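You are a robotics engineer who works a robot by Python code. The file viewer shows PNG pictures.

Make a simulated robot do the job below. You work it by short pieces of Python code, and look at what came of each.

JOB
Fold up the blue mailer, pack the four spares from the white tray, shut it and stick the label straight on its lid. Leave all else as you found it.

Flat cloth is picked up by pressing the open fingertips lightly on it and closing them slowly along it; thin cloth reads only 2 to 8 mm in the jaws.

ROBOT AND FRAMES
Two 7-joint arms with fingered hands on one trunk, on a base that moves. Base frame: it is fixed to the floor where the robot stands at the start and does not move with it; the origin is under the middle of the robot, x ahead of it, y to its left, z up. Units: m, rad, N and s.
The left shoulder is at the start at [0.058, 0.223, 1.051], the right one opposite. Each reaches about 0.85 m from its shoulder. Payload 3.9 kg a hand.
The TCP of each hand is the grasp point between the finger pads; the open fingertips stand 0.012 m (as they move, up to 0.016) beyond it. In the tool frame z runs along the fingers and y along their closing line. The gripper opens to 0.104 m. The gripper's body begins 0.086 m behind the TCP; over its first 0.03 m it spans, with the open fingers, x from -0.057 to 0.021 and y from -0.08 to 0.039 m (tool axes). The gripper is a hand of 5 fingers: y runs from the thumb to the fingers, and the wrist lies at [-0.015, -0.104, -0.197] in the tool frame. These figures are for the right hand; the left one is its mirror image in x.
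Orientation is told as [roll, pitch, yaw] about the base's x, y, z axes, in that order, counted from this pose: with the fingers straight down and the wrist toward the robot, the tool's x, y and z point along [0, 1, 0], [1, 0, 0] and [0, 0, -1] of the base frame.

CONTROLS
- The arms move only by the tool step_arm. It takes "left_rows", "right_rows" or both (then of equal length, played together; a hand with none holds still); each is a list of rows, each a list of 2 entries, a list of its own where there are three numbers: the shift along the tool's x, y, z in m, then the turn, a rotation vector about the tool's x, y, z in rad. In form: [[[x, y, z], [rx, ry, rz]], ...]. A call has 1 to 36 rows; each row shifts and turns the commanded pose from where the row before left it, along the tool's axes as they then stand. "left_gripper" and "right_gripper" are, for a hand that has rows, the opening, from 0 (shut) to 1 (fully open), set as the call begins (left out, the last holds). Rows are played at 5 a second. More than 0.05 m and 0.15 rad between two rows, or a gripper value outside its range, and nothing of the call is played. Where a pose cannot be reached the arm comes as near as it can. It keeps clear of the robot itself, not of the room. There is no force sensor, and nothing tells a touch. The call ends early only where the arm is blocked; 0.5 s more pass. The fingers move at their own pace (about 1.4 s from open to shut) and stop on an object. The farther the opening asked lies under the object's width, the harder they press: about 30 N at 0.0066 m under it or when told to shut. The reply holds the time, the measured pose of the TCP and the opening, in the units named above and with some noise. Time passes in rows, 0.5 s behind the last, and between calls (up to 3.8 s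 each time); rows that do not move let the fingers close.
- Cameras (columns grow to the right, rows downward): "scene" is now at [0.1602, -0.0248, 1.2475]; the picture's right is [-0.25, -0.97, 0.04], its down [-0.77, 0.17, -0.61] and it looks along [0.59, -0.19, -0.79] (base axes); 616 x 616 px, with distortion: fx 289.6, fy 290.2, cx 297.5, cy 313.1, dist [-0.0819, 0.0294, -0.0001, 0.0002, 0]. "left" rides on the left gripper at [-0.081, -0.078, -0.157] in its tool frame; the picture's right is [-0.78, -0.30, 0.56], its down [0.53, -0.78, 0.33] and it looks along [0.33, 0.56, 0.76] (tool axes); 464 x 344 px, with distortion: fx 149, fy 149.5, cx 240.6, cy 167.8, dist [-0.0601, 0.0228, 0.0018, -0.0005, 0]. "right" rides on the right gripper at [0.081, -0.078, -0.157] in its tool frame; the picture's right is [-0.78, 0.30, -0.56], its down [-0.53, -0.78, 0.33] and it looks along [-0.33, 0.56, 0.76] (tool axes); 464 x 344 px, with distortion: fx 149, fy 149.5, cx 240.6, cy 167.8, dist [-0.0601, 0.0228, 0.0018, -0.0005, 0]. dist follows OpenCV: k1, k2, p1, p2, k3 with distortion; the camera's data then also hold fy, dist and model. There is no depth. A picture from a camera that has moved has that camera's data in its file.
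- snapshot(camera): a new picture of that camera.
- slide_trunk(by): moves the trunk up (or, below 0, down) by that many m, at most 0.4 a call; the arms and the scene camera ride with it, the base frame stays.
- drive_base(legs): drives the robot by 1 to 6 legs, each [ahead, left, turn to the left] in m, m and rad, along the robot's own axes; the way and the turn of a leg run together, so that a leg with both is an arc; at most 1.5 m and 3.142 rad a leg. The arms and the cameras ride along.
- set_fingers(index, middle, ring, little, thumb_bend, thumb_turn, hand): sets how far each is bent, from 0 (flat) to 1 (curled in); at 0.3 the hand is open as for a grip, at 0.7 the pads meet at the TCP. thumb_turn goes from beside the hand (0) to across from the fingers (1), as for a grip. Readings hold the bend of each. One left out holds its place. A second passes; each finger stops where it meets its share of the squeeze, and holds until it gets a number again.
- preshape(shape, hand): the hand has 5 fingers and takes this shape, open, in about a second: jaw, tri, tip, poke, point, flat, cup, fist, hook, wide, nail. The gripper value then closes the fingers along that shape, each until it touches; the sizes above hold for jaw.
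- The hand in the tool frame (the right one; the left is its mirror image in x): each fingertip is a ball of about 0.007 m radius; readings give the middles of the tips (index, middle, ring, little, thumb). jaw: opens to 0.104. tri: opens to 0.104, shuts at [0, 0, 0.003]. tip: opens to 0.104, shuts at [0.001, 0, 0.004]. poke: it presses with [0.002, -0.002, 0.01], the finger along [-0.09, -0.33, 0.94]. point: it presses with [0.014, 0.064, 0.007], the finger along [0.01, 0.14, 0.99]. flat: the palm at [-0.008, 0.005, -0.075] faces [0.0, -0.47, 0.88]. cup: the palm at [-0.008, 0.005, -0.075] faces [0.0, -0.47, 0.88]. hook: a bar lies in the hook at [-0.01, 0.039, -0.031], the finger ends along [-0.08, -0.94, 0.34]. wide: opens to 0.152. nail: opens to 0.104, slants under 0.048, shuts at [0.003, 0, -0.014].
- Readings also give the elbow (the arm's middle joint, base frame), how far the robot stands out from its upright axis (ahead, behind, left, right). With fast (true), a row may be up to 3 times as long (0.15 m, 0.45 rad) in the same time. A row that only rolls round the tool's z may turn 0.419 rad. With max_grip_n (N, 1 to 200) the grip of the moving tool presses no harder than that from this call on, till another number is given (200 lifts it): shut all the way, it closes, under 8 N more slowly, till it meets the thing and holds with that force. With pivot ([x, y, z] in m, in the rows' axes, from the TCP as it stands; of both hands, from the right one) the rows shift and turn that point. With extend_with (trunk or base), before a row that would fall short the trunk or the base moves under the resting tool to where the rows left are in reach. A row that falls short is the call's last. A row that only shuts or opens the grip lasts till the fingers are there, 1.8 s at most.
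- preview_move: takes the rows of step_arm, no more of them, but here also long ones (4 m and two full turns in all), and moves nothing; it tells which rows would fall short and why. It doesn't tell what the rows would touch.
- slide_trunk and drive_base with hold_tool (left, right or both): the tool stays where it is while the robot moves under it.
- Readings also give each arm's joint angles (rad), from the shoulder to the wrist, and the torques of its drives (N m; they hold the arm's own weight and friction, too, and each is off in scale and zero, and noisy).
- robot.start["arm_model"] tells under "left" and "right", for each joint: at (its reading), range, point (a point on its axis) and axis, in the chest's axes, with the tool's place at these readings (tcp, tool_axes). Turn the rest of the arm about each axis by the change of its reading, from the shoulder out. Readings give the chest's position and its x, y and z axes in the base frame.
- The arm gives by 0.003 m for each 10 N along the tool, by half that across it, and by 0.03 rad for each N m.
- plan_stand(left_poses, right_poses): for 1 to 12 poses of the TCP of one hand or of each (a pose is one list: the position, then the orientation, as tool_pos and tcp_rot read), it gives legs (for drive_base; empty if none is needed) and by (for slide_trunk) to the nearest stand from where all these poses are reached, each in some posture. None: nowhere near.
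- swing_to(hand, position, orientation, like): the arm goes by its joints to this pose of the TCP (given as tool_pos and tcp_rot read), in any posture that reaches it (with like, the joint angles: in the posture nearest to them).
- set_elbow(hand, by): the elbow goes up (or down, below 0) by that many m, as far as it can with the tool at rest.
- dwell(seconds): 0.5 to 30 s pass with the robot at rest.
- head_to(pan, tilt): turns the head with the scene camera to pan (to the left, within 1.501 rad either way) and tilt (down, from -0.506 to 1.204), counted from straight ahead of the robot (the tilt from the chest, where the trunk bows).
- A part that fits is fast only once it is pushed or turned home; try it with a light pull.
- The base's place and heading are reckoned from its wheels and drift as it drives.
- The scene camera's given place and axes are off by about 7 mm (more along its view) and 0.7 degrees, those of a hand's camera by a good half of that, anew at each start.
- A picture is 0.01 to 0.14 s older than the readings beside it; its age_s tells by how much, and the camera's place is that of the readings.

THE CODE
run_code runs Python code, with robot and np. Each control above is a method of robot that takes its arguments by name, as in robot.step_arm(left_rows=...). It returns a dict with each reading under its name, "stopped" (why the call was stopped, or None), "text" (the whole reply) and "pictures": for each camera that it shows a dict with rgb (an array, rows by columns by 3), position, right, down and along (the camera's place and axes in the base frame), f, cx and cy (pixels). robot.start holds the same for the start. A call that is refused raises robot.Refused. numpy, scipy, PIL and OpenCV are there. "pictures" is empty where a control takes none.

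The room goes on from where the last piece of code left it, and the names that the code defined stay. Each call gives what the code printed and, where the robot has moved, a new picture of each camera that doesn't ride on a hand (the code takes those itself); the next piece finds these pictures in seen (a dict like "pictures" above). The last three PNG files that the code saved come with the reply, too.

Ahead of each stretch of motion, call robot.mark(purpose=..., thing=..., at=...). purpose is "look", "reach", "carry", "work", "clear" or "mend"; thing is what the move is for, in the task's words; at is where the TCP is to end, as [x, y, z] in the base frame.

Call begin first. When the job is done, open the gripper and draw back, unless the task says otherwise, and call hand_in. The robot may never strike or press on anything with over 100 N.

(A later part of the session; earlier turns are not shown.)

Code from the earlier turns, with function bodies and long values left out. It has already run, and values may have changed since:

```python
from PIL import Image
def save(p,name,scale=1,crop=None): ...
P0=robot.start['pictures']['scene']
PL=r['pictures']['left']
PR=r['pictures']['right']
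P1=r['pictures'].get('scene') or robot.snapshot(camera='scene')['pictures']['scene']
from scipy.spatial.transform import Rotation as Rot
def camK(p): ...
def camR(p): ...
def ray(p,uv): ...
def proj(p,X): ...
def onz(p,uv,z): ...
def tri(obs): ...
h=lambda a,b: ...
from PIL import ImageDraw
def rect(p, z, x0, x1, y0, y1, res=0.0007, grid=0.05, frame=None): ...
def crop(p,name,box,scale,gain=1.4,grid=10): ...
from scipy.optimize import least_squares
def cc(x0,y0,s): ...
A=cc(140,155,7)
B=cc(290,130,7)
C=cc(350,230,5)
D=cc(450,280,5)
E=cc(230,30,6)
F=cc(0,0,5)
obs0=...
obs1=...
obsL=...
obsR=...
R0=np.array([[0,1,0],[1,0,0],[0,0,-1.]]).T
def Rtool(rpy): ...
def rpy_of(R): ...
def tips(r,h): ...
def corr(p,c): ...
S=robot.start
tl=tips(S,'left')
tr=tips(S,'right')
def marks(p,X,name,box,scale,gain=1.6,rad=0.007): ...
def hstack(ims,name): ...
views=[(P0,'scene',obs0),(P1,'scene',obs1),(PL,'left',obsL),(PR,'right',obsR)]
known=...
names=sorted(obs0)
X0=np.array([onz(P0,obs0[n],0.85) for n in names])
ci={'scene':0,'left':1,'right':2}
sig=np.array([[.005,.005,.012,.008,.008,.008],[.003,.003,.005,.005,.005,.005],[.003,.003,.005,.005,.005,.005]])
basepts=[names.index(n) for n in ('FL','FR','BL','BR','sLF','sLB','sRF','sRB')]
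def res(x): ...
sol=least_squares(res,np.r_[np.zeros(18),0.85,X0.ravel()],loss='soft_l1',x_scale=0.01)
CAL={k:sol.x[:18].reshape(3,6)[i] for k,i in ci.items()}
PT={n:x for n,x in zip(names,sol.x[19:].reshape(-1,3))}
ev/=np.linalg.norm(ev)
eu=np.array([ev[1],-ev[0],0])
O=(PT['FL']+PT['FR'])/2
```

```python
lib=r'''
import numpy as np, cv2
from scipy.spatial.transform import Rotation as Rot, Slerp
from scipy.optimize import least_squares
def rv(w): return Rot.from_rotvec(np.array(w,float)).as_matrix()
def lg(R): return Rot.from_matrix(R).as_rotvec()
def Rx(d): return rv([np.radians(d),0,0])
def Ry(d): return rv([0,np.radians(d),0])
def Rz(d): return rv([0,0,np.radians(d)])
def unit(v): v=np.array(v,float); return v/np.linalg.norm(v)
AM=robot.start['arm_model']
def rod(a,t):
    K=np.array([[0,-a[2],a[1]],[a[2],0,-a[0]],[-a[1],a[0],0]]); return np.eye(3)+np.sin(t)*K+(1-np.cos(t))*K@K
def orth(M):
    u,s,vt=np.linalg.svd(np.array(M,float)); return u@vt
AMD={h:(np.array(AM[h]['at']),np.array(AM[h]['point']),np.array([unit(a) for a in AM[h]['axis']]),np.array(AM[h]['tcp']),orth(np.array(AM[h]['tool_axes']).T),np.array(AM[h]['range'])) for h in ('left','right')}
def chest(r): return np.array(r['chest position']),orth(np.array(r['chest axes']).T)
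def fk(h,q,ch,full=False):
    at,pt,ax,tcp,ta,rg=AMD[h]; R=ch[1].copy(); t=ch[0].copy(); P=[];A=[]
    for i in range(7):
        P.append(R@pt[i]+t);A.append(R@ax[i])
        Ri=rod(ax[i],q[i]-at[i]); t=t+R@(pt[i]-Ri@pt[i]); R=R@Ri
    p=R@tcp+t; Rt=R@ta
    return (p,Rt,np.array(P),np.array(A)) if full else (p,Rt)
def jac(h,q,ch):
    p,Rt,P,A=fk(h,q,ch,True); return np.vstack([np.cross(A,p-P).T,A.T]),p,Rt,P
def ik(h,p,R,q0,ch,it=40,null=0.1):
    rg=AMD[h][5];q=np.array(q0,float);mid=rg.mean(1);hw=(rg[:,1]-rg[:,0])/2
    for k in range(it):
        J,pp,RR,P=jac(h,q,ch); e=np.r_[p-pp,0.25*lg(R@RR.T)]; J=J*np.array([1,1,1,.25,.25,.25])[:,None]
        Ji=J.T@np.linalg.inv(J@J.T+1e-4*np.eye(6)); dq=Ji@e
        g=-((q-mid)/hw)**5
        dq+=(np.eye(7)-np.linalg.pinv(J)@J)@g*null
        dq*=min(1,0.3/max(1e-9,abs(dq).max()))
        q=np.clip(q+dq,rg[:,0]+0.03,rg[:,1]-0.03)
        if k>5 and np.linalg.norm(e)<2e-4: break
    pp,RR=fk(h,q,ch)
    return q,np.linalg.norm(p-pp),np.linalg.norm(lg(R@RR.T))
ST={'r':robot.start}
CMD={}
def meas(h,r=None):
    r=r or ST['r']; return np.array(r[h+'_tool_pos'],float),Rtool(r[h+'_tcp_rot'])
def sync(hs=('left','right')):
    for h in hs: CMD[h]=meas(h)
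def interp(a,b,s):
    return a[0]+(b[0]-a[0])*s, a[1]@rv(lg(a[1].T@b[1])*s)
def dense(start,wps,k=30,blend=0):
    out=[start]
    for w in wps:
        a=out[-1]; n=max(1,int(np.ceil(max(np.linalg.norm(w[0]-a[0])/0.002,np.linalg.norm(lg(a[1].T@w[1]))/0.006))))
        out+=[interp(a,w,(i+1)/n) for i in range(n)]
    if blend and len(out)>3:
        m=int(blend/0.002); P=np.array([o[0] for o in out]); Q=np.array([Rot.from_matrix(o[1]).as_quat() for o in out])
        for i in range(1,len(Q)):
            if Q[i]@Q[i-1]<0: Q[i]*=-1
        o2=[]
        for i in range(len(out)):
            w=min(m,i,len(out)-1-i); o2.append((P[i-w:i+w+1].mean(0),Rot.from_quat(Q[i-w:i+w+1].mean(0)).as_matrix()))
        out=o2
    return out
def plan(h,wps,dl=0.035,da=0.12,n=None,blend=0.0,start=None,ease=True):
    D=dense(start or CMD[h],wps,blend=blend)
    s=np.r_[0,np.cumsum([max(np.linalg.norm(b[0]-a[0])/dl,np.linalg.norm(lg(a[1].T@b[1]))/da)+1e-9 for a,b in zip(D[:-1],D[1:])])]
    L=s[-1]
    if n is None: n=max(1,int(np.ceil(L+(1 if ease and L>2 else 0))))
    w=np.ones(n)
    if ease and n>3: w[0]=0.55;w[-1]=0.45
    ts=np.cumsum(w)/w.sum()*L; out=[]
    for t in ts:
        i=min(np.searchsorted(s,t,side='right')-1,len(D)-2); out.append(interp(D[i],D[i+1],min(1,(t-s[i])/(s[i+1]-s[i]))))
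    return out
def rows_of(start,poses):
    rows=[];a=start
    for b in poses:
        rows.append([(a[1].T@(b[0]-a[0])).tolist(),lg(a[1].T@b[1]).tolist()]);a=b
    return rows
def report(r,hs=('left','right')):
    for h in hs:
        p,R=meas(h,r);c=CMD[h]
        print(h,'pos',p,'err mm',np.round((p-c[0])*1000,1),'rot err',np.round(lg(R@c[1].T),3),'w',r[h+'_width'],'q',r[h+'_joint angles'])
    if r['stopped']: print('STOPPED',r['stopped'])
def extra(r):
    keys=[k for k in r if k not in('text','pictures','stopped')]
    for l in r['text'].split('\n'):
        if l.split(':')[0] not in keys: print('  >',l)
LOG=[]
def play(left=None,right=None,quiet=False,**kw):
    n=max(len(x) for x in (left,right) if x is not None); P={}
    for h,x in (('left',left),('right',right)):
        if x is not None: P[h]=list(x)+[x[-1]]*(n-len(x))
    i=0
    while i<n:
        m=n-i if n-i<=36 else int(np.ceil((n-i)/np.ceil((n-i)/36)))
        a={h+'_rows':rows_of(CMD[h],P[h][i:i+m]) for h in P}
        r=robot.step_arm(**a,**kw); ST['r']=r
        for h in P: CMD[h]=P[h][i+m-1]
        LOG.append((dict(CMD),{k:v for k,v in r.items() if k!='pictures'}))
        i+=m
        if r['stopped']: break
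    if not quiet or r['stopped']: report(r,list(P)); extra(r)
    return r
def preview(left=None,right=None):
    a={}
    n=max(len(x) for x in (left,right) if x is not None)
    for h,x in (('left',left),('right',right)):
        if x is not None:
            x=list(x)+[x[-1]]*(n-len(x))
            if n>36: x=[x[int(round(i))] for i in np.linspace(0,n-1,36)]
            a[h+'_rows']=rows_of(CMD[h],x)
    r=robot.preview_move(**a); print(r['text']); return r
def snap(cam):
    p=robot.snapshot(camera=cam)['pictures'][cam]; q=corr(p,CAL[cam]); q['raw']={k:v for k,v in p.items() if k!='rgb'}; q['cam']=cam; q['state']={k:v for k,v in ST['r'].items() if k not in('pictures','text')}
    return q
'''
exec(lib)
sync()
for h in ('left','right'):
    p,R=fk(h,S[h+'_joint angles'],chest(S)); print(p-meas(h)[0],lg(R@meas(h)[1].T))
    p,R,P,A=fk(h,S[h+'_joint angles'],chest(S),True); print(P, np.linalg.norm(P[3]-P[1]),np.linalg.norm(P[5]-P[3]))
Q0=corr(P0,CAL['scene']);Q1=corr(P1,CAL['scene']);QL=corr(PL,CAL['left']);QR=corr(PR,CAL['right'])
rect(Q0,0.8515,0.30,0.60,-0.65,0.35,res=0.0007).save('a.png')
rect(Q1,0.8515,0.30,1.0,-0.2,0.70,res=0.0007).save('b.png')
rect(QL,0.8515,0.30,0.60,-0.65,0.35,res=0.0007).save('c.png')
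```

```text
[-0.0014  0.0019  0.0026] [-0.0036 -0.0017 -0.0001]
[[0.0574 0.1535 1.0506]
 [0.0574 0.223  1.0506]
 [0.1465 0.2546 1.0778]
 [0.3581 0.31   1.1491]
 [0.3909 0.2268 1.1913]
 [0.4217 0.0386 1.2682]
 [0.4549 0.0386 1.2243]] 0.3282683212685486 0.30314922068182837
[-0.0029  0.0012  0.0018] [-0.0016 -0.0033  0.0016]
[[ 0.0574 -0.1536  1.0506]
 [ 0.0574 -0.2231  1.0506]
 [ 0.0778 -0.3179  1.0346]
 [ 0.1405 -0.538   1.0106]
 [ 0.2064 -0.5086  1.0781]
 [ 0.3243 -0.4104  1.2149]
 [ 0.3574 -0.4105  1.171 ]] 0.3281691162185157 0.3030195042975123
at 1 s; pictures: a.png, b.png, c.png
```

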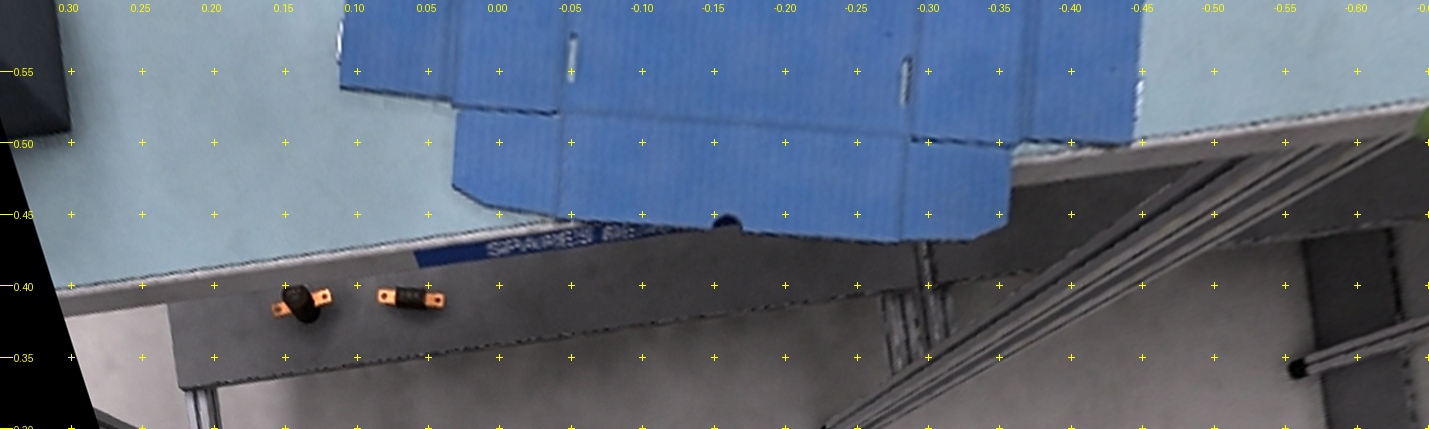

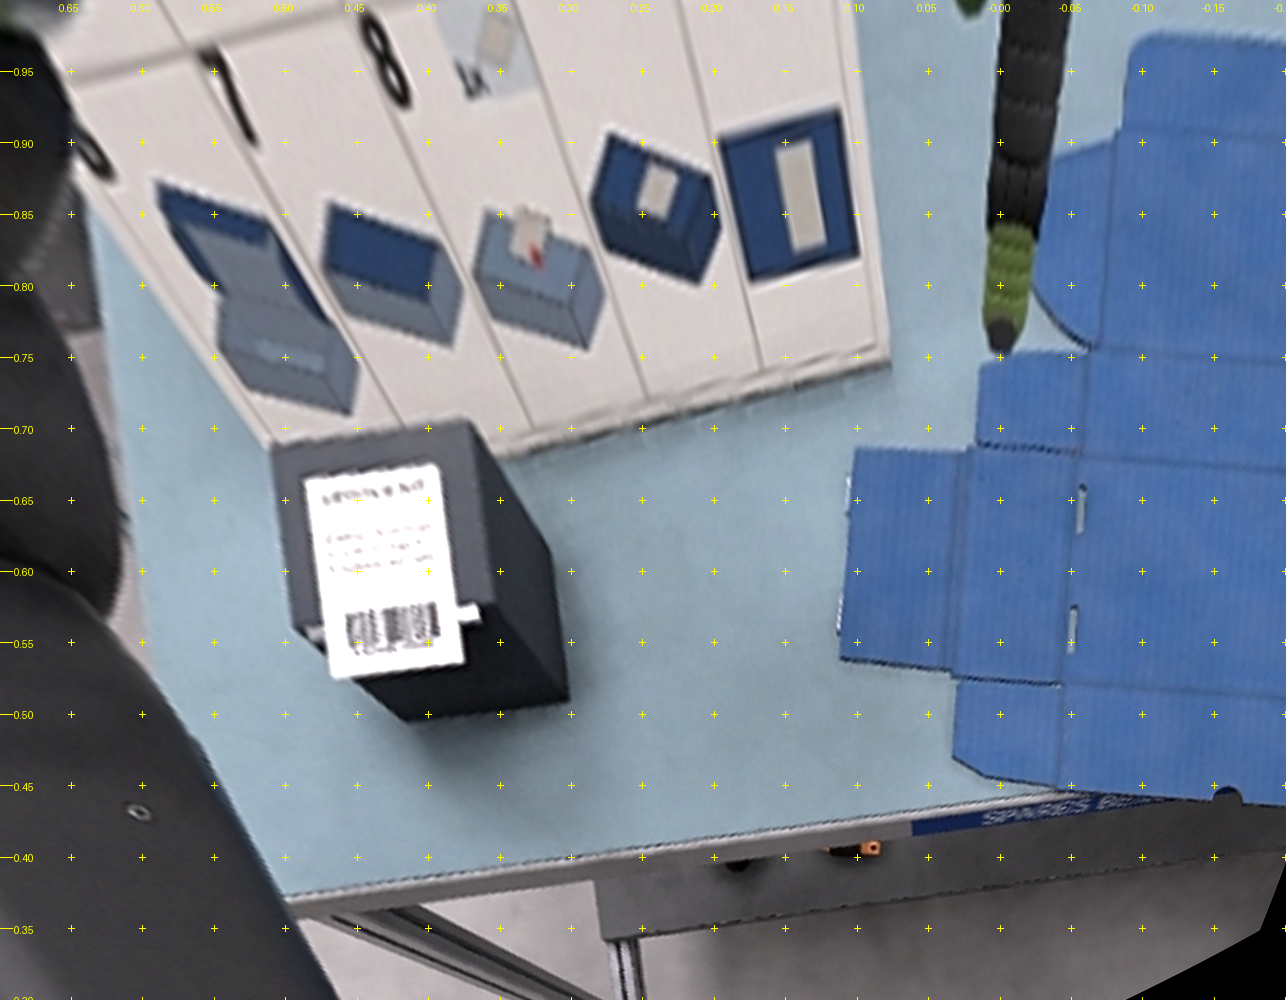

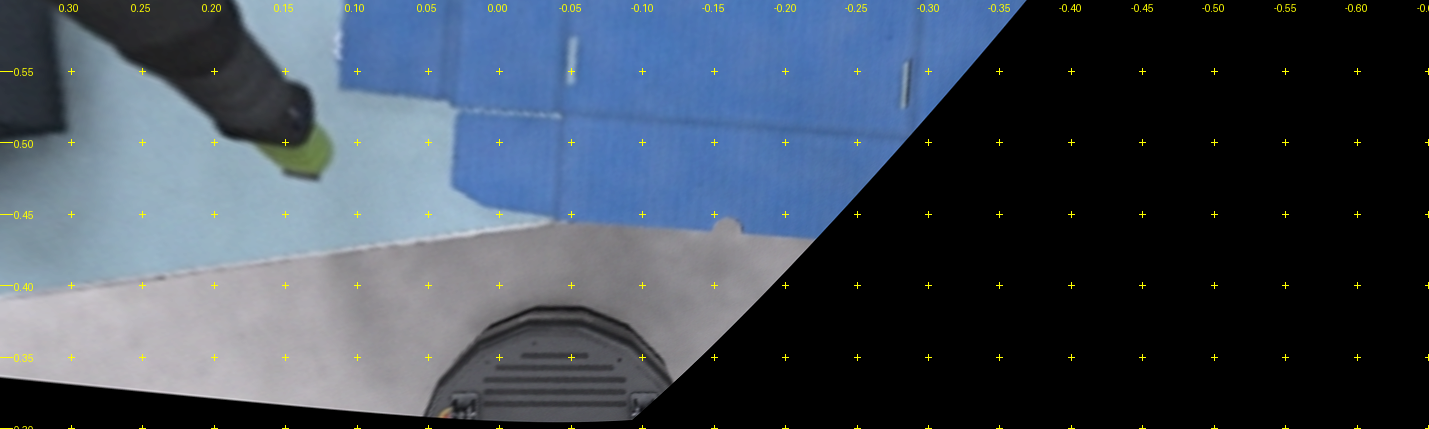

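```python
def Rfrom(fdir,ydir,fang=23):
    # tool rotation whose finger direction (tool z tipped by fang toward +y) is fdir, back of fingers toward ydir
    f=unit(fdir); d=np.array(ydir,float); d=unit(d-f*(d@f)); x=np.cross(d,f)
    return np.array([x,d,f]).T@Rx(fang)
def at_tip(tipw,R,tipt): return (np.array(tipw,float)-R@np.array(tipt,float),R)
MID={'right':np.array([-0.011,0.059,0.004]),'left':np.array([0.011,0.059,0.004])}
def follow(h,poses,q0,ch,verbose=True,names=None):
    q=np.array(q0);cur=fk(h,q,ch);out=[]
    for i,w in enumerate(poses):
        worst=0
        for s in plan(h,[w],start=cur,ease=False):
            q,ep,er=ik(h,s[0],s[1],q,ch,it=12,null=0.05); worst=max(worst,ep+er*0.1)
        cur=w; P=fk(h,q,ch,True)[2]; out.append(q)
        if verbose: print(names[i] if names else i,np.round(q,2),'worst',round(worst,4),'elbow',np.round(P[3],2),'wrist',np.round(P[5],2))
    return out
for Dd,dz in ((0.40,0),(0.40,0.1),(0.40,0.2)):
    print('---',Dd,dz)
    ch=chest(S); ch=(ch[0]+[0,0,dz],ch[1]); Ob=np.array([Dd,0,0.853])
    ps=[at_tip(Ob+[0.25,-0.25,0.10],Rfrom([0,1,-1],[0,-1,-1]),MID['right']),
        at_tip(Ob+[0.25,-0.10,0.03],Rfrom([0,1,0.1],[0,0,-1]),MID['right']),
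        at_tip(Ob+[0.22,-0.10,0.07],Rfrom([0,1,0],[1,0,-1]),MID['right']),
        at_tip(Ob+[0.13,-0.10,0.09],Rfrom([-0.2,1,0],[1,0,0]),MID['right']),
        at_tip(Ob+[-0.12,-0.1,0.03],Rfrom([1,1,-.3],[0.5,0,1]),MID['right']),
        at_tip(Ob+[-0.055,-0.03,-0.012],Rfrom([1,1,0],[0,0,1]),MID['right']),
        at_tip(Ob+[0.02,-0.03,0.06],Rfrom([1,0.8,-0.8],[0,0,1]),MID['right']),
        at_tip(Ob+[0.1,-0.13,0.04],Rz(45)@R0,MID['right']),
        at_tip(Ob+[0.02,-0.19,-0.012],Rfrom([1,0.5,0],[0,0,1]),MID['right'])]
    follow('right',ps,S['right_joint angles'],ch)
    follow('left',[(Ob+[0.16,0.06,0.011],Rz(-57)@R0),(Ob+[0.06,0.04,0.011],Rz(-45)@R0),(Ob+[0.06,0.04,0.015],Ry(-20)@Rz(-45)@R0)],S['left_joint angles'],ch)
```

```text
--- 0.4 0
0 [ 1.87  0.47 -1.23  0.48  1.82 -1.83  1.72] worst 0.0 elbow [ 0.35 -0.35  1.1 ] wrist [ 0.65 -0.38  1.18]
1 [ 1.32  0.4  -0.71  0.58  2.22 -1.57  1.58] worst 0.0 elbow [ 0.34 -0.34  0.94] wrist [ 0.65 -0.35  0.93]
2 [ 1.02  0.57 -0.43  1.27  2.02 -1.29  1.2 ] worst 0.0 elbow [ 0.28 -0.39  0.88] wrist [ 0.57 -0.35  0.97]
3 [ 0.74  0.51 -0.15  1.52  2.07 -1.42  0.46] worst 0.0 elbow [ 0.23 -0.38  0.82] wrist [ 0.51 -0.36  0.94]
4 [-0.92 -0.    0.26  2.48  1.81 -0.83 -1.24] worst 0.1033 elbow [-0.22 -0.23  0.88] wrist [ 0.07 -0.28  0.81]
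5 [-0.51 -0.04 -0.03  2.27  1.84 -0.81 -1.78] worst 0.0506 elbow [-0.13 -0.21  0.78] wrist [ 0.17 -0.21  0.77]
6 [ 0.14  0.05 -0.22  2.48  0.46 -1.43 -0.17] worst 0.0992 elbow [ 0.07 -0.24  0.72] wrist [ 0.27 -0.18  0.94]
7 [ 0.94  0.61 -0.33  2.16  1.13 -1.8   0.13] worst 0.0663 elbow [ 0.26 -0.41  0.87] wrist [ 0.39 -0.25  1.09]
8 [-0.38  0.89 -0.29  2.19  0.92  0.53 -0.39] worst 0.0 elbow [-0.03 -0.47  0.86] wrist [ 0.2  -0.31  0.77]
0 [ 1.7   0.62 -1.49  1.62 -1.6   0.99 -2.97] worst 0.0233 elbow [0.34 0.4  1.04] wrist [0.52 0.16 1.06]
1 [ 1.78  0.7  -1.59  2.08 -1.94  1.05 -2.43] worst 0.0 elbow [0.32 0.42 1.06] wrist [0.4  0.12 1.06]
2 [ 1.75  0.73 -1.65  2.3  -2.48  1.1  -2.19] worst 0.0 elbow [0.31 0.43 1.05] wrist [0.33 0.12 1.03]
--- 0.4 0.1
0 [ 1.65  0.55 -1.13  0.66  1.75 -1.69  1.72] worst 0.0 elbow [ 0.35 -0.38  1.13] wrist [ 0.65 -0.38  1.18]
1 [ 1.23  0.31 -0.59  0.36  2.08 -1.62  1.36] worst 0.0138 elbow [ 0.34 -0.31  1.01] wrist [ 0.63 -0.35  0.94]
2 [ 0.89  0.47 -0.37  1.13  1.95 -1.34  0.97] worst 0.0 elbow [ 0.27 -0.37  0.94] wrist [ 0.57 -0.35  0.97]
3 [ 0.63  0.45 -0.15  1.35  2.03 -1.48  0.21] worst 0.0 elbow [ 0.21 -0.36  0.89] wrist [ 0.51 -0.36  0.94]
4 [-0.8  -0.05  0.21  2.32  1.91 -0.92 -1.54] worst 0.0 elbow [-0.2  -0.21  0.95] wrist [ 0.08 -0.27  0.87]
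5 [-0.44 -0.12  0.05  1.9   2.   -1.01 -2.09] worst 0.0 elbow [-0.11 -0.18  0.87] wrist [ 0.17 -0.21  0.77]
6 [-0.18 -0.01 -0.15  2.48  0.57 -1.05 -0.55] worst 0.0034 elbow [-0.03 -0.22  0.84] wrist [ 0.23 -0.19  0.98]
7 [ 0.58  0.43 -0.19  2.15  0.85 -1.75 -0.15] worst 0.0 elbow [ 0.2  -0.36  0.88] wrist [ 0.39 -0.25  1.09]
8 [-0.32 -0.04  0.29  1.84  2.2  -0.88 -2.08] worst 0.0 elbow [-0.08 -0.22  0.85] wrist [ 0.2  -0.31  0.77]
0 [ 1.64  0.6  -1.7   1.58 -1.65  0.74 -2.97] worst 0.0243 elbow [0.34 0.39 1.12] wrist [0.52 0.16 1.06]
1 [ 1.67  0.67 -1.79  2.04 -2.21  0.86 -2.32] worst 0.0 elbow [0.33 0.41 1.13] wrist [0.4  0.12 1.06]
2 [ 1.5   0.71 -1.76  2.22 -2.82  1.02 -2.12] worst 0.0 elbow [0.31 0.42 1.09] wrist [0.33 0.12 1.03]
--- 0.4 0.2
0 [ 1.46  0.51 -1.03  0.62  1.65 -1.58  1.62] worst 0.0 elbow [ 0.34 -0.37  1.18] wrist [ 0.65 -0.38  1.18]
1 [ 1.09  0.29 -0.54  0.36  2.03 -1.57  1.24] worst 0.0517 elbow [ 0.32 -0.31  1.07] wrist [ 0.6  -0.35  0.96]
2 [ 0.86  0.36 -0.34  0.81  1.91 -1.4   0.68] worst 0.0403 elbow [ 0.27 -0.33  1.03] wrist [ 0.57 -0.35  0.97]
3 [ 0.62  0.37 -0.18  1.05  1.98 -1.56 -0.09] worst 0.0 elbow [ 0.21 -0.34  0.98] wrist [ 0.51 -0.36  0.94]
4 [-0.66 -0.09  0.22  1.95  1.99 -1.05 -1.79] worst 0.0 elbow [-0.17 -0.2   1.02] wrist [ 0.08 -0.27  0.87]
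5 [-0.29 -0.16  0.15  1.47  2.06 -1.21 -2.34] worst 0.0 elbow [-0.07 -0.17  0.95] wrist [ 0.17 -0.21  0.77]
6 [-0.3  -0.01 -0.12  2.21  0.8  -0.76 -0.9 ] worst 0.0 elbow [-0.07 -0.22  0.95] wrist [ 0.23 -0.19  0.98]
7 [ 0.35  0.31 -0.13  2.03  0.67 -1.56 -0.4 ] worst 0.0 elbow [ 0.13 -0.32  0.95] wrist [ 0.39 -0.25  1.09]
8 [-0.17 -0.09  0.38  1.4   2.23 -1.14 -2.31] worst 0.0 elbow [-0.03 -0.2   0.94] wrist [ 0.2  -0.31  0.77]
0 [ 1.58  0.51 -1.93  1.44 -1.64  0.47 -2.97] worst 0.0295 elbow [0.35 0.37 1.2 ] wrist [0.52 0.16 1.06]
1 [ 1.49  0.61 -1.89  1.89 -2.47  0.72 -2.23] worst 0.0 elbow [0.33 0.4  1.18] wrist [0.4  0.12 1.06]
2 [ 1.06  0.69 -1.55  2.05 -2.83  0.93 -2.28] worst 0.0656 elbow [0.26 0.42 1.08] wrist [0.33 0.12 1.04]
at 1 s; pictures: none, as the robot has not moved
```

```python
robot.mark(purpose="reach", thing="blue mailer blank", at=[0.555,-0.148,1.148])
r=robot.slide_trunk(by=0.08); print(r['stopped'], r['chest position'], r['chest axes'], r['trunk travel left (down, up)'])
r=robot.drive_base(legs=[[0.018,-0.243,0.139]]); print(r['stopped'])
r=robot.head_to(pan=0.0,tilt=0.72); ST['r']=r; sync(); print(r['text'])
Q2=snap('scene'); save(Q2,'a.png',2)
QL2=snap('left'); QR2=snap('right')
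hstack([crop(QL2,None,(0,0,464,344),2,1.2,0),crop(QR2,None,(0,0,464,344),2,1.5,0)],'b.png')
```

```text
None [-0.0088, -0.002, 1.1389] [[0.9976, 0.0001, -0.0699], [0.0, 1.0, 0.0017], [0.0699, -0.0017, 0.9976]] [-0.255, 0.136]
None
time: 7.0
left_tool_pos: [0.5535, -0.1507, 1.1504]
left_tcp_rot: [-0.001, 0.002, 0.137]
left_width: 0.1037
left_shape: jaw
left_bend: [0.3, 0.3, 0.3, 0.3, 0.3, 0.97]
left_fingertips: [[-0.0053, 0.057, 0.0032], [0.0109, 0.0589, 0.0042], [0.0278, 0.0603, 0.0002], [0.0426, 0.0573, -0.0189], [0.0007, -0.0588, 0.002]]
left_joint angles: [2.004, 0.328, -1.395, 1.532, -1.838, 1.639, -1.967]
left_joint torques: [14.73, 1.07, 6.91, -1.92, -0.59, -0.43, 0.04]
left_elbow: [0.3164, 0.1099, 1.2506]
right_tool_pos: [0.5159, -0.578, 1.0954]
right_tcp_rot: [0.001, 0.002, 0.139]
right_width: 0.1037
right_shape: jaw
right_bend: [0.3, 0.3, 0.3, 0.3, 0.3, 0.97]
right_fingertips: [[0.0064, 0.0578, 0.0029], [-0.0108, 0.059, 0.0046], [-0.0277, 0.0596, -0.0003], [-0.0424, 0.0569, -0.0192], [0.0002, -0.0589, 0.0023]]
right_joint angles: [1.052, 1.22, -0.283, 1.963, 1.292, -1.765, 0.471]
right_joint torques: [9.97, 5.94, 5.57, 0.01, -0.41, 0.69, -0.04]
right_elbow: [0.2445, -0.7467, 1.087]
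trunk travel left (down, up): [-0.255, 0.136]
robot x, y, heading: [0.034, -0.2401, 0.139]
stands out: [0.604, 0.391, 0.376, 0.606]
chest position: [0.0262, -0.2483, 1.1408]
chest axes: [[0.9881, 0.1372, -0.0694], [-0.1374, 0.9905, 0.0016], [0.069, 0.0079, 0.9976]]
head pan, tilt: [0.002, 0.723]
at 7 s; pictures: scene, a.png, b.png
```

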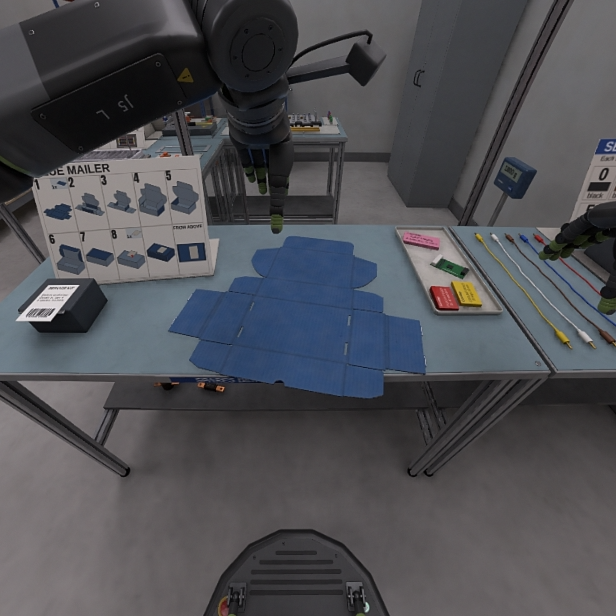

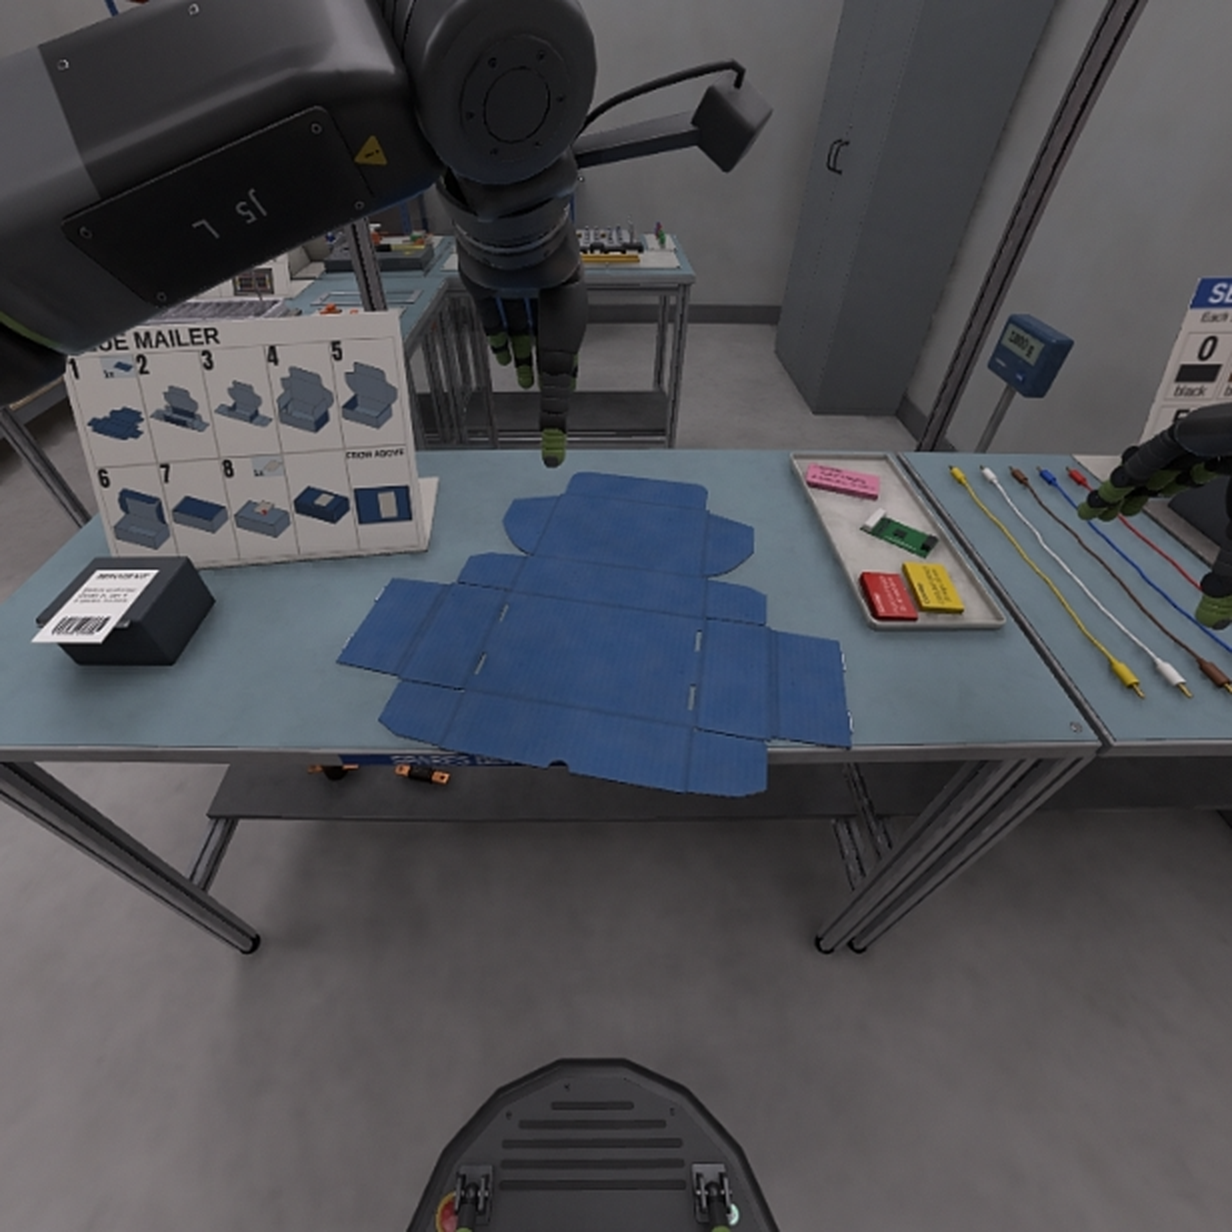

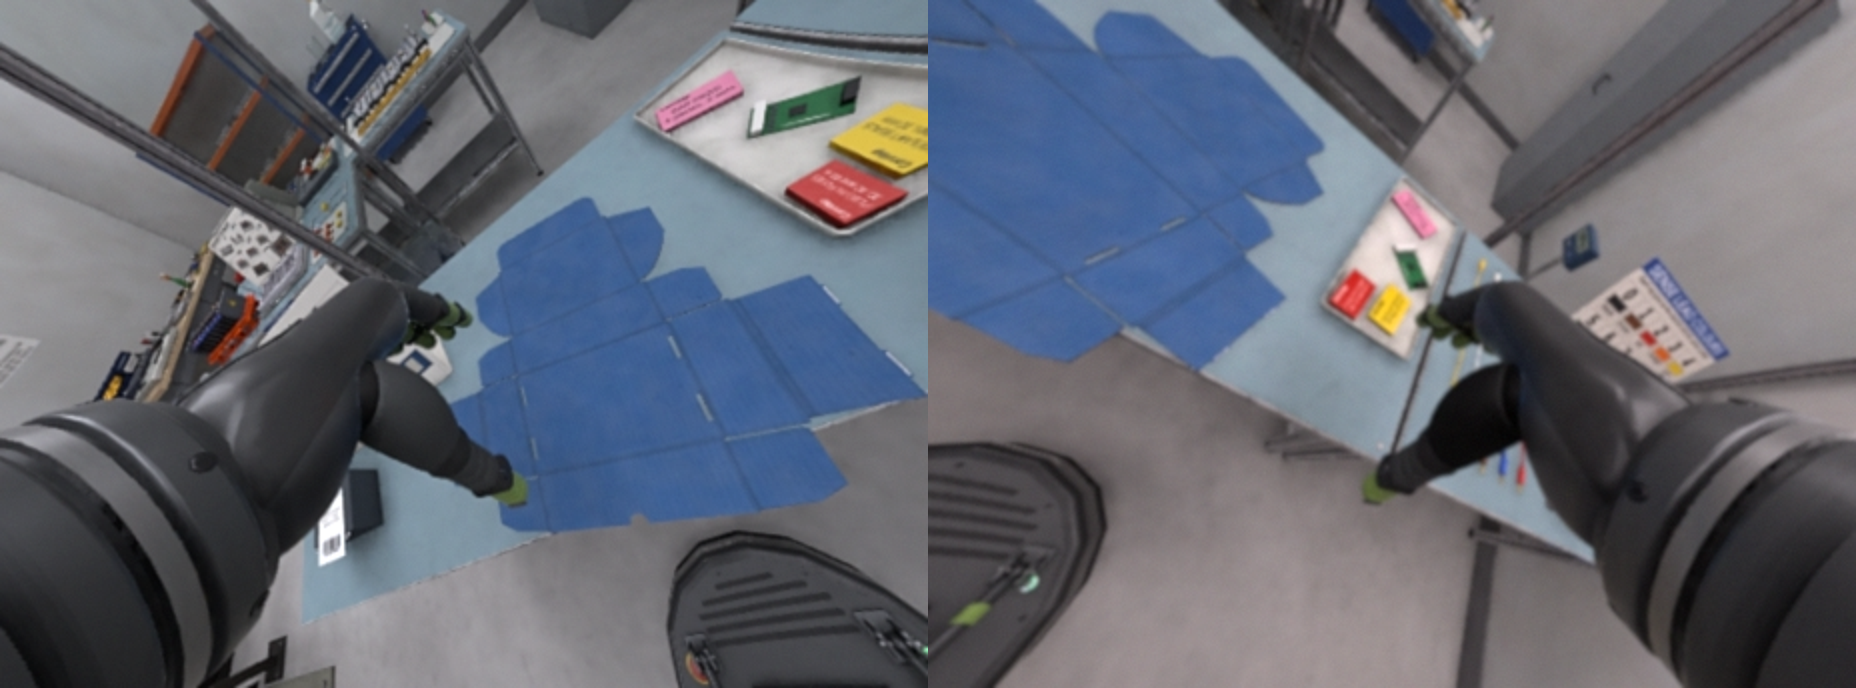

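```python
lib2=r'''
# ---- box model: frame u (to the back), v (left), w (up); origin middle of the front crease, top face
G=dict(B=0.160,W=0.1215,H=0.0735,Hb=0.076,L=0.154,Lw=0.1135,T=0.068,Tw=0.107,So=0.0755,Sb=0.008,Si=0.0725)
ANG0=dict(F=0,B=0,lid=0,tuck=0,eFL=0,eFR=0,eBL=0,eBR=0,dL=0,dR=0,sL=0,sR=0,bL=0,bR=0,iL=0,iR=0)
def Tm(R,p):
    T=np.eye(4);T[:3,:3]=R;T[:3,3]=p;return T
def hinge(p,a,deg):
    R=rv(np.array(a,float)*np.radians(deg));p=np.array(p,float);return Tm(R,p-R@p)
def panels(T,ang):
    g=G;a=dict(ANG0);a.update(ang);B,W,H,Hb,L,Lw=g['B'],g['W'],g['H'],g['Hb'],g['L'],g['Lw'];P={}
    P['base']=(T,[(0,-W),(B,-W),(B,W),(0,W)])
    TF=T@hinge([0,0,0],[0,1,0],a['F']);P['F']=(TF,[(0,-W),(0,W),(-H,W),(-H,0.012),(-H+0.007,0.007),(-H+0.009,0),(-H+0.007,-0.007),(-H,-0.012),(-H,-W)])
    TB=T@hinge([B,0,0],[0,-1,0],a['B']);P['B']=(TB,[(B,-W),(B+Hb,-W),(B+Hb,W),(B,W)])
    u1=B+Hb;u2=u1+L
    TL=TB@hinge([u1,0,0],[0,-1,0],a['lid']);P['lid']=(TL,[(u1,-Lw),(u2,-Lw),(u2,Lw),(u1,Lw)])
    TT=TL@hinge([u2,0,0],[0,-1,0],a['tuck']);t=g['T'];w=g['Tw']
    P['tuck']=(TT,[(u2,-w),(u2+t-0.016,-w),(u2+t-0.005,-w+0.005),(u2+t,-w+0.016),(u2+t,w-0.016),(u2+t-0.005,w-0.005),(u2+t-0.016,w),(u2,w)])
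    for s,n in((1,'L'),(-1,'R')):
        m=lambda pts:[(x,s*y) for x,y in pts]
        P['eF'+n]=(TF@hinge([0,s*W,0],[s,0,0],a['eF'+n]),m([(-0.002,W),(-0.002,0.1945),(-0.055,0.1945),(-0.069,0.170),(-0.072,W)]))
        P['eB'+n]=(TB@hinge([0,s*W,0],[s,0,0],a['eB'+n]),m([(B+0.002,W),(B+0.002,0.1945),(B+0.055,0.1945),(B+0.069,0.170),(B+0.072,W)]))
        P['d'+n]=(TL@hinge([0,s*Lw,0],[s,0,0],a['d'+n]),m([(u1+0.002,Lw),(u1+0.008,0.131),(u1+0.022,0.150),(u1+0.040,0.165),(0.299,0.1765),(0.356,0.1765),(u2-0.008,Lw)]))
        TS=T@hinge([0,s*W,0],[s,0,0],a['s'+n]);v1=W+g['So'];v2=v1+g['Sb'];v3=v2+g['Si']
        P['s'+n]=(TS,m([(0.001,W),(0.001,v1),(B-0.001,v1),(B-0.001,W)]))
        Tb=TS@hinge([0,s*v1,0],[s,0,0],a['b'+n]);P['b'+n]=(Tb,m([(0.004,v1),(0.004,v2),(B-0.004,v2),(B-0.004,v1)]))
        Ti=Tb@hinge([0,s*v2,0],[s,0,0],a['i'+n]);P['i'+n]=(Ti,m([(0.005,v2),(0.007,v3),(B-0.007,v3),(B-0.005,v2)]))
    return P
def ap(T,X): X=np.array(X,float); return X@T[:3,:3].T+T[:3,3]
def poly3(pp): return ap(pp[0],np.c_[np.array(pp[1]),np.zeros(len(pp[1]))])
def boxT(x,y,yaw,z=0.853,pitch=0,roll=0): return Tm(Rz(yaw)@Ry(pitch)@Rx(roll),[x,y,z])
def drawpoly(d,p,X,box,scale,col,closed=True):
    X=np.array(X);n=len(X)
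    for i in range(n if closed else n-1):
        s=np.linspace(0,1,8)[:,None];uv=proj(p,X[i]*(1-s)+X[(i+1)%n]*s)
        if (abs(uv)>1500).any(): continue
        d.line([((u-box[0]+0.5)*scale,(v-box[1]+0.5)*scale) for u,v in uv],fill=col)
def overlay(p,T,ang,box,scale,name=None,gain=1.5,only=None,hands=False):
    im=crop(p,None,box,scale,gain);d=ImageDraw.Draw(im)
    if T is not None:
      for k,pp in panels(T,ang).items():
        if only is None or k in only: drawpoly(d,p,poly3(pp),box,scale,(255,60,60))
    if hands:
        for h in ('left','right'):
            for x,r in hand_spheres(h,meas(h,p['state']),p['state'][h+'_fingertips']):
                dd=(x-p['position'])@p['along']
                if dd<0.1: continue
                u,v=proj(p,x)[0];rr=r*p['f']/dd*scale;a=(u-box[0]+0.5)*scale;b=(v-box[1]+0.5)*scale
                d.ellipse([a-rr,b-rr,a+rr,b+rr],outline=(0,255,0))
    if name: im.save(name)
    return im
MCP=np.array([[0.008,0.025,-0.078],[-0.011,0.026,-0.078],[-0.029,0.024,-0.080],[-0.045,0.018,-0.087]])
JAW=np.array([[0.006,0.059,0.003],[-0.011,0.059,0.004],[-0.028,0.06,0],[-0.043,0.057,-0.019],[0,-0.059,0.002]])
def mir(h,X): X=np.array(X,float); return X*np.array([-1,1,1]) if h=='left' else X
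def hand_spheres(h,pose,tipsT=None,labels=False):
    t=JAW if tipsT is None else mir(h,tipsT);S=[]
    def seg(a,b,ra,rb,n,l):
        for s in np.linspace(0,1,n): S.append((np.array(a)*(1-s)+np.array(b)*s,ra*(1-s)+rb*s,l))
    for i in range(4):
        d=t[i]-MCP[i];Ld=np.linalg.norm(d);Lf=0.088 if i<3 else 0.080
        bow=np.sqrt(max(Lf**2-Ld**2,0))/2; nrm=unit(np.cross(d,[1,0,0]))
        mid=(t[i]+MCP[i])/2+nrm*bow*0.9
        seg(t[i],mid,0.007,0.0085,6,'f%d'%i);seg(mid,MCP[i],0.0085,0.011,5,'p%d'%i)
        seg(MCP[i],[-0.015+0.5*(MCP[i][0]+0.015),-0.03,-0.108],0.012,0.02,5,'palm')
    tb=np.array([0.002,-0.036,-0.088]);seg(t[4],(t[4]+tb)/2+[0,-0.004,0],0.007,0.011,6,'t');seg((t[4]+tb)/2+[0,-0.004,0],tb,0.011,0.017,4,'tb')
    Wc=np.array([-0.015,-0.104,-0.197]);a=np.array([0,0.6,0.8])
    seg(Wc+a*0.095,Wc+a*0.05,0.034,0.04,3,'fl');S.append((Wc,0.055,'wrist'))
    S.append((np.array([0.087,-0.088,-0.170]),0.026,'cam'));seg([0.07,-0.088,-0.17],Wc+a*0.04,0.01,0.01,4,'cam')
    return [((pose[0]+pose[1]@mir(h,x),r)+((l,) if labels else ())) for x,r,l in S]
def sd_panel(pp,X):
    T,poly=pp;Y=(X-T[:3,3])@T[:3,:3];P=np.array(poly);Q=np.roll(P,-1,0)
    E=Q-P;D=Y[:,None,:2]-P[None];s=np.clip((D*E).sum(2)/(E*E).sum(1),0,1);de=np.linalg.norm(D-s[...,None]*E,axis=2).min(1)
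    c=((P[None,:,1]>Y[:,None,1])!=(Q[None,:,1]>Y[:,None,1]))&(Y[:,None,0]<(E[:,0]*(Y[:,None,1]-P[:,1])/(E[:,1]+1e-15)+P[:,0]))
    de[c.sum(1)%2==1]=0
    return np.hypot(de,Y[:,2]+0.001)-0.001
def clear(h,pose,T,ang,tipsT=None,thr=0.008,skip=()):
    S=hand_spheres(h,pose,tipsT,True);X=np.array([s[0] for s in S]);r=np.array([s[1] for s in S]);o={}
    items=[(k,sd_panel(pp,X)-r) for k,pp in panels(T,ang).items() if k not in skip]
    Y=(X-TB[:3,3])@TB[:3,:3];dx=np.maximum(-Y[:,0],0);dz=np.maximum(Y[:,2],-0.04-Y[:,2]);items.append(('table',np.where(dx>0,np.hypot(dx,np.maximum(dz,0)),dz)-r))
    for k,d in items:
        i=d.argmin()
        if d[i]<thr:o[k]=(S[i][2],round(d[i]*1000,1))
    return o
def hh(pl,pr,tl=None,tr=None):
    A=hand_spheres('left',pl,tl,True);B=hand_spheres('right',pr,tr,True)
    XA=np.array([s[0] for s in A]);XB=np.array([s[0] for s in B])
    D=np.linalg.norm(XA[:,None]-XB[None],axis=2)-np.array([s[1] for s in A])[:,None]-np.array([s[1] for s in B])[None]
    i,j=np.unravel_index(D.argmin(),D.shape);return A[i][2],B[j][2],round(D.min()*1000)
'''
exec(lib2)
BT=boxT(0.5112,-0.1647,-4.28,0.8533)
overlay(Q2,BT,{},(150,215,450,415),4,'a.png')
hstack([crop(Q2,None,(25,150,225,290),5,1.5,0),overlay(Q2,None,{},(200,0,400,250),3,hands=True)],'b.png')
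hstack([overlay(QL2,BT,{},(220,80,464,280),3),overlay(QR2,BT,{},(0,0,244,200),3)],'c.png')
```

```text
at 7 s; pictures: a.png, b.png, c.png
```

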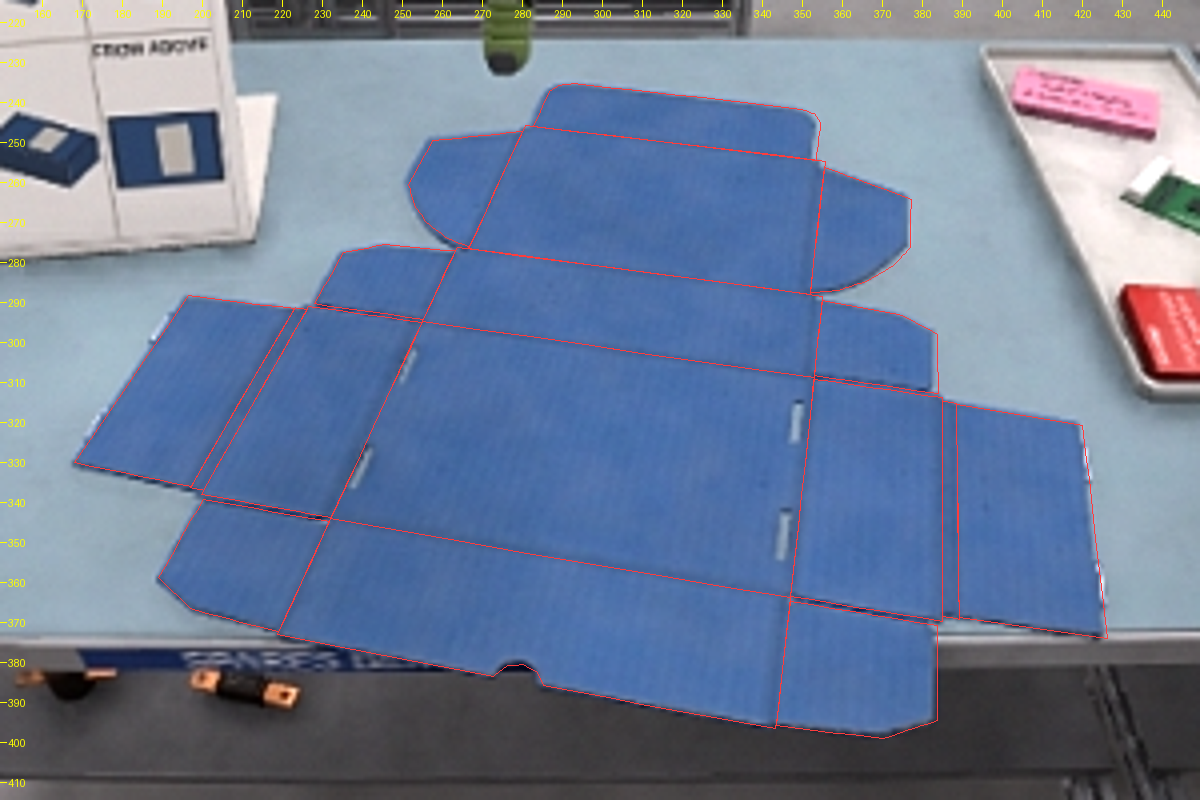

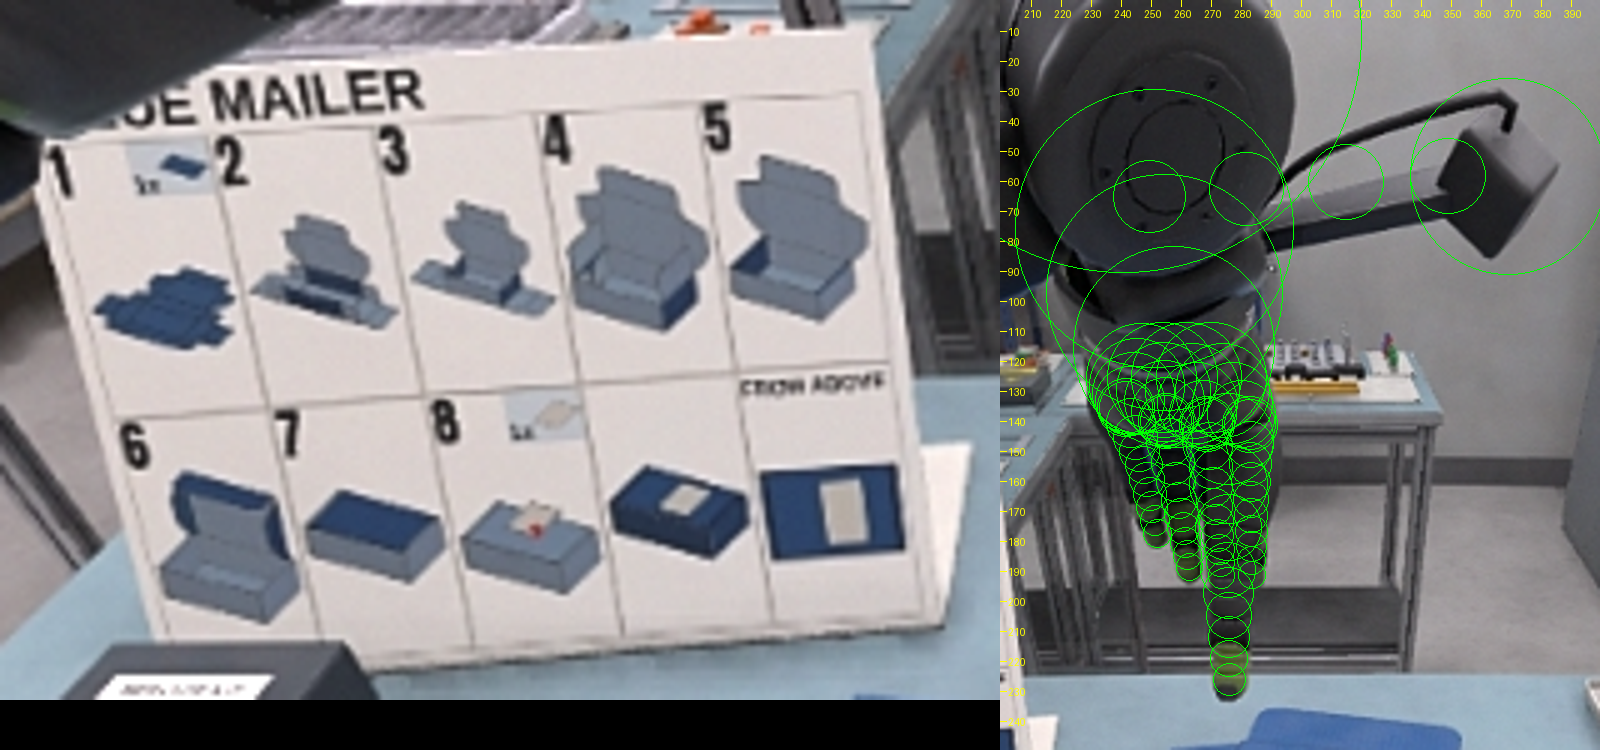

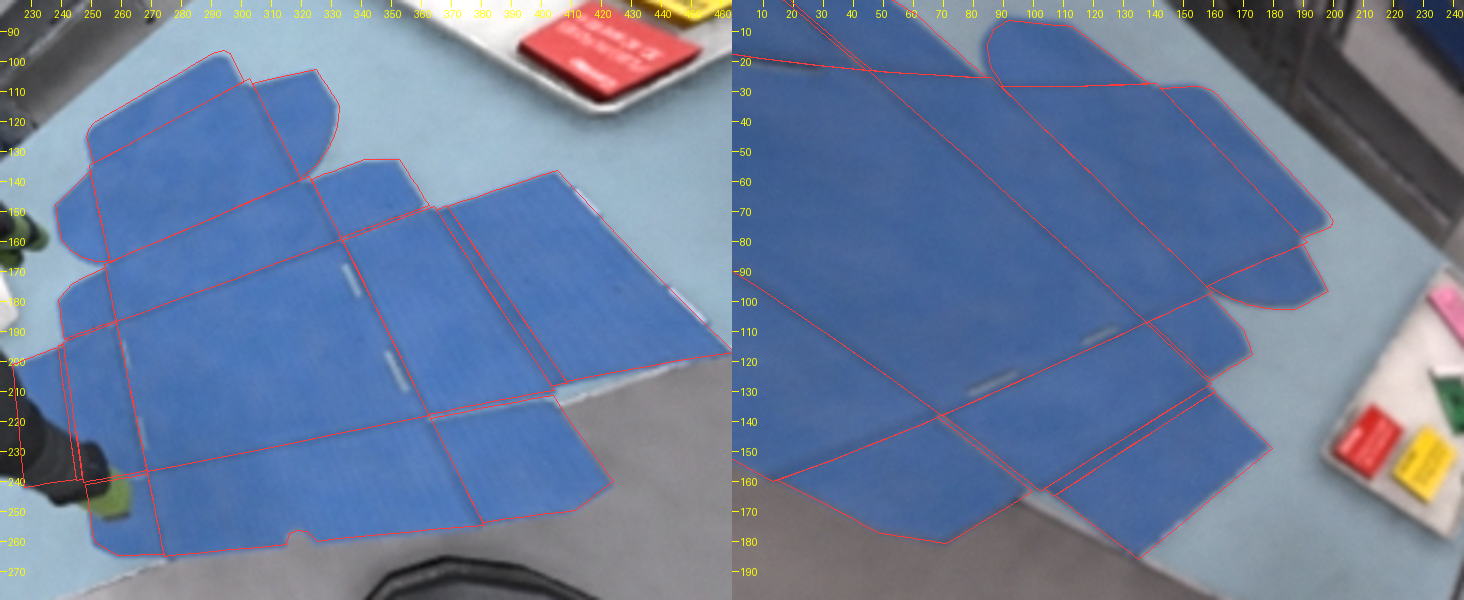

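```python
hstack([crop(Q2,None,(90,360,150,390),12,1.5,5),crop(Q2,None,(420,360,480,390),12,1.5,5)],'a.png')
e1=onz(Q2,(120,373.8),0.8515);e2=onz(Q2,(470,372.8),0.8515);print(e1,e2,np.degrees(np.arctan2(-(e1-e2)[0],(e1-e2)[1])))
yawT=np.degrees(np.arctan2(-(e1-e2)[0],(e1-e2)[1]))
s=(-0.183-e1[1])/(e2[1]-e1[1]);TB=Tm(Rz(yawT),e1+(e2-e1)*s);print(TB)
def bp(T,p,R): return ap(T,p),T[:3,:3]@R
RH=Rz(-45)@R0@Rx(-0.7)
holdL=at_tip([0.018,0.085,0.007],RH,[0.0007,-0.0588,0.002])
print(holdL[0],holdL[0]+np.array(ST['r']['left_fingertips'])@RH.T)
pre=bp(BT,holdL[0]+[0,0,0.12],holdL[1])
ch=chest(ST['r'])
q,ep,er=ik('left',*pre,[1.0,0.9,-0.4,1.8,1.1,-1.6,0.3],ch,it=100);print(q,ep,er)
q0=np.array(ST['r']['left_joint angles'])
for s in np.linspace(0,1,11):
    p,R,P,A=fk('left',q0+(q-q0)*s,ch,True);print(round(s,1),p,P[3],P[5])
qpre=q
```

```text
[0.4171 0.16   0.8515] [ 0.512  -0.5324  0.8515] 7.8028412712118715
[[ 0.9907 -0.1358  0.      0.4641]
 [ 0.1358  0.9907  0.     -0.183 ]
 [ 0.      0.      1.      0.8515]
 [ 0.      0.      0.      1.    ]]
[0.0591 0.0429 0.0097] [[ 0.0956 -0.0011  0.0072]
 [ 0.1085  0.009   0.0062]
 [ 0.1214  0.02    0.0103]
 [ 0.1295  0.0327  0.0293]
 [ 0.018   0.085   0.007 ]]
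[ 1.2262  0.3677 -0.7826  1.5229  1.1676 -1.4761 -0.1217] 6.4951286073329305e-06 2.402596615033469e-05
0.0 [ 0.5529 -0.1497  1.1517] [0.3127 0.1062 1.2549] [ 0.4475 -0.1485  1.349 ]
0.1 [ 0.5215 -0.2511  1.1525] [0.3198 0.1087 1.2327] [ 0.456  -0.1416  1.3362]
0.2 [ 0.489  -0.3236  1.2073] [0.3253 0.111  1.21  ] [ 0.4644 -0.1336  1.3228]
0.3 [ 0.4842 -0.3474  1.2932] [0.329  0.1132 1.187 ] [ 0.4727 -0.1245  1.3085]
0.4 [ 0.5207 -0.3206  1.3704] [0.331  0.1151 1.1637] [ 0.4807 -0.1144  1.2933]
0.5 [ 0.5898 -0.2595  1.4011] [0.3312 0.1169 1.1404] [ 0.4883 -0.1033  1.2771]
0.6 [ 0.6652 -0.1905  1.3666] [0.3297 0.1185 1.1171] [ 0.4954 -0.0913  1.2598]
0.7 [ 0.7147 -0.1383  1.2753] [0.3264 0.12   1.094 ] [ 0.5018 -0.0785  1.2414]
0.8 [ 0.7157 -0.115   1.1575] [0.3214 0.1212 1.0711] [ 0.5074 -0.0648  1.2218]
0.9 [ 0.6637 -0.1166  1.0506] [0.3147 0.1223 1.0487] [ 0.5118 -0.0505  1.201 ]
1.0 [ 0.5733 -0.1263  0.983 ] [0.3063 0.1231 1.0269] [ 0.5151 -0.0355  1.179 ]
at 7 s; pictures: a.png
```

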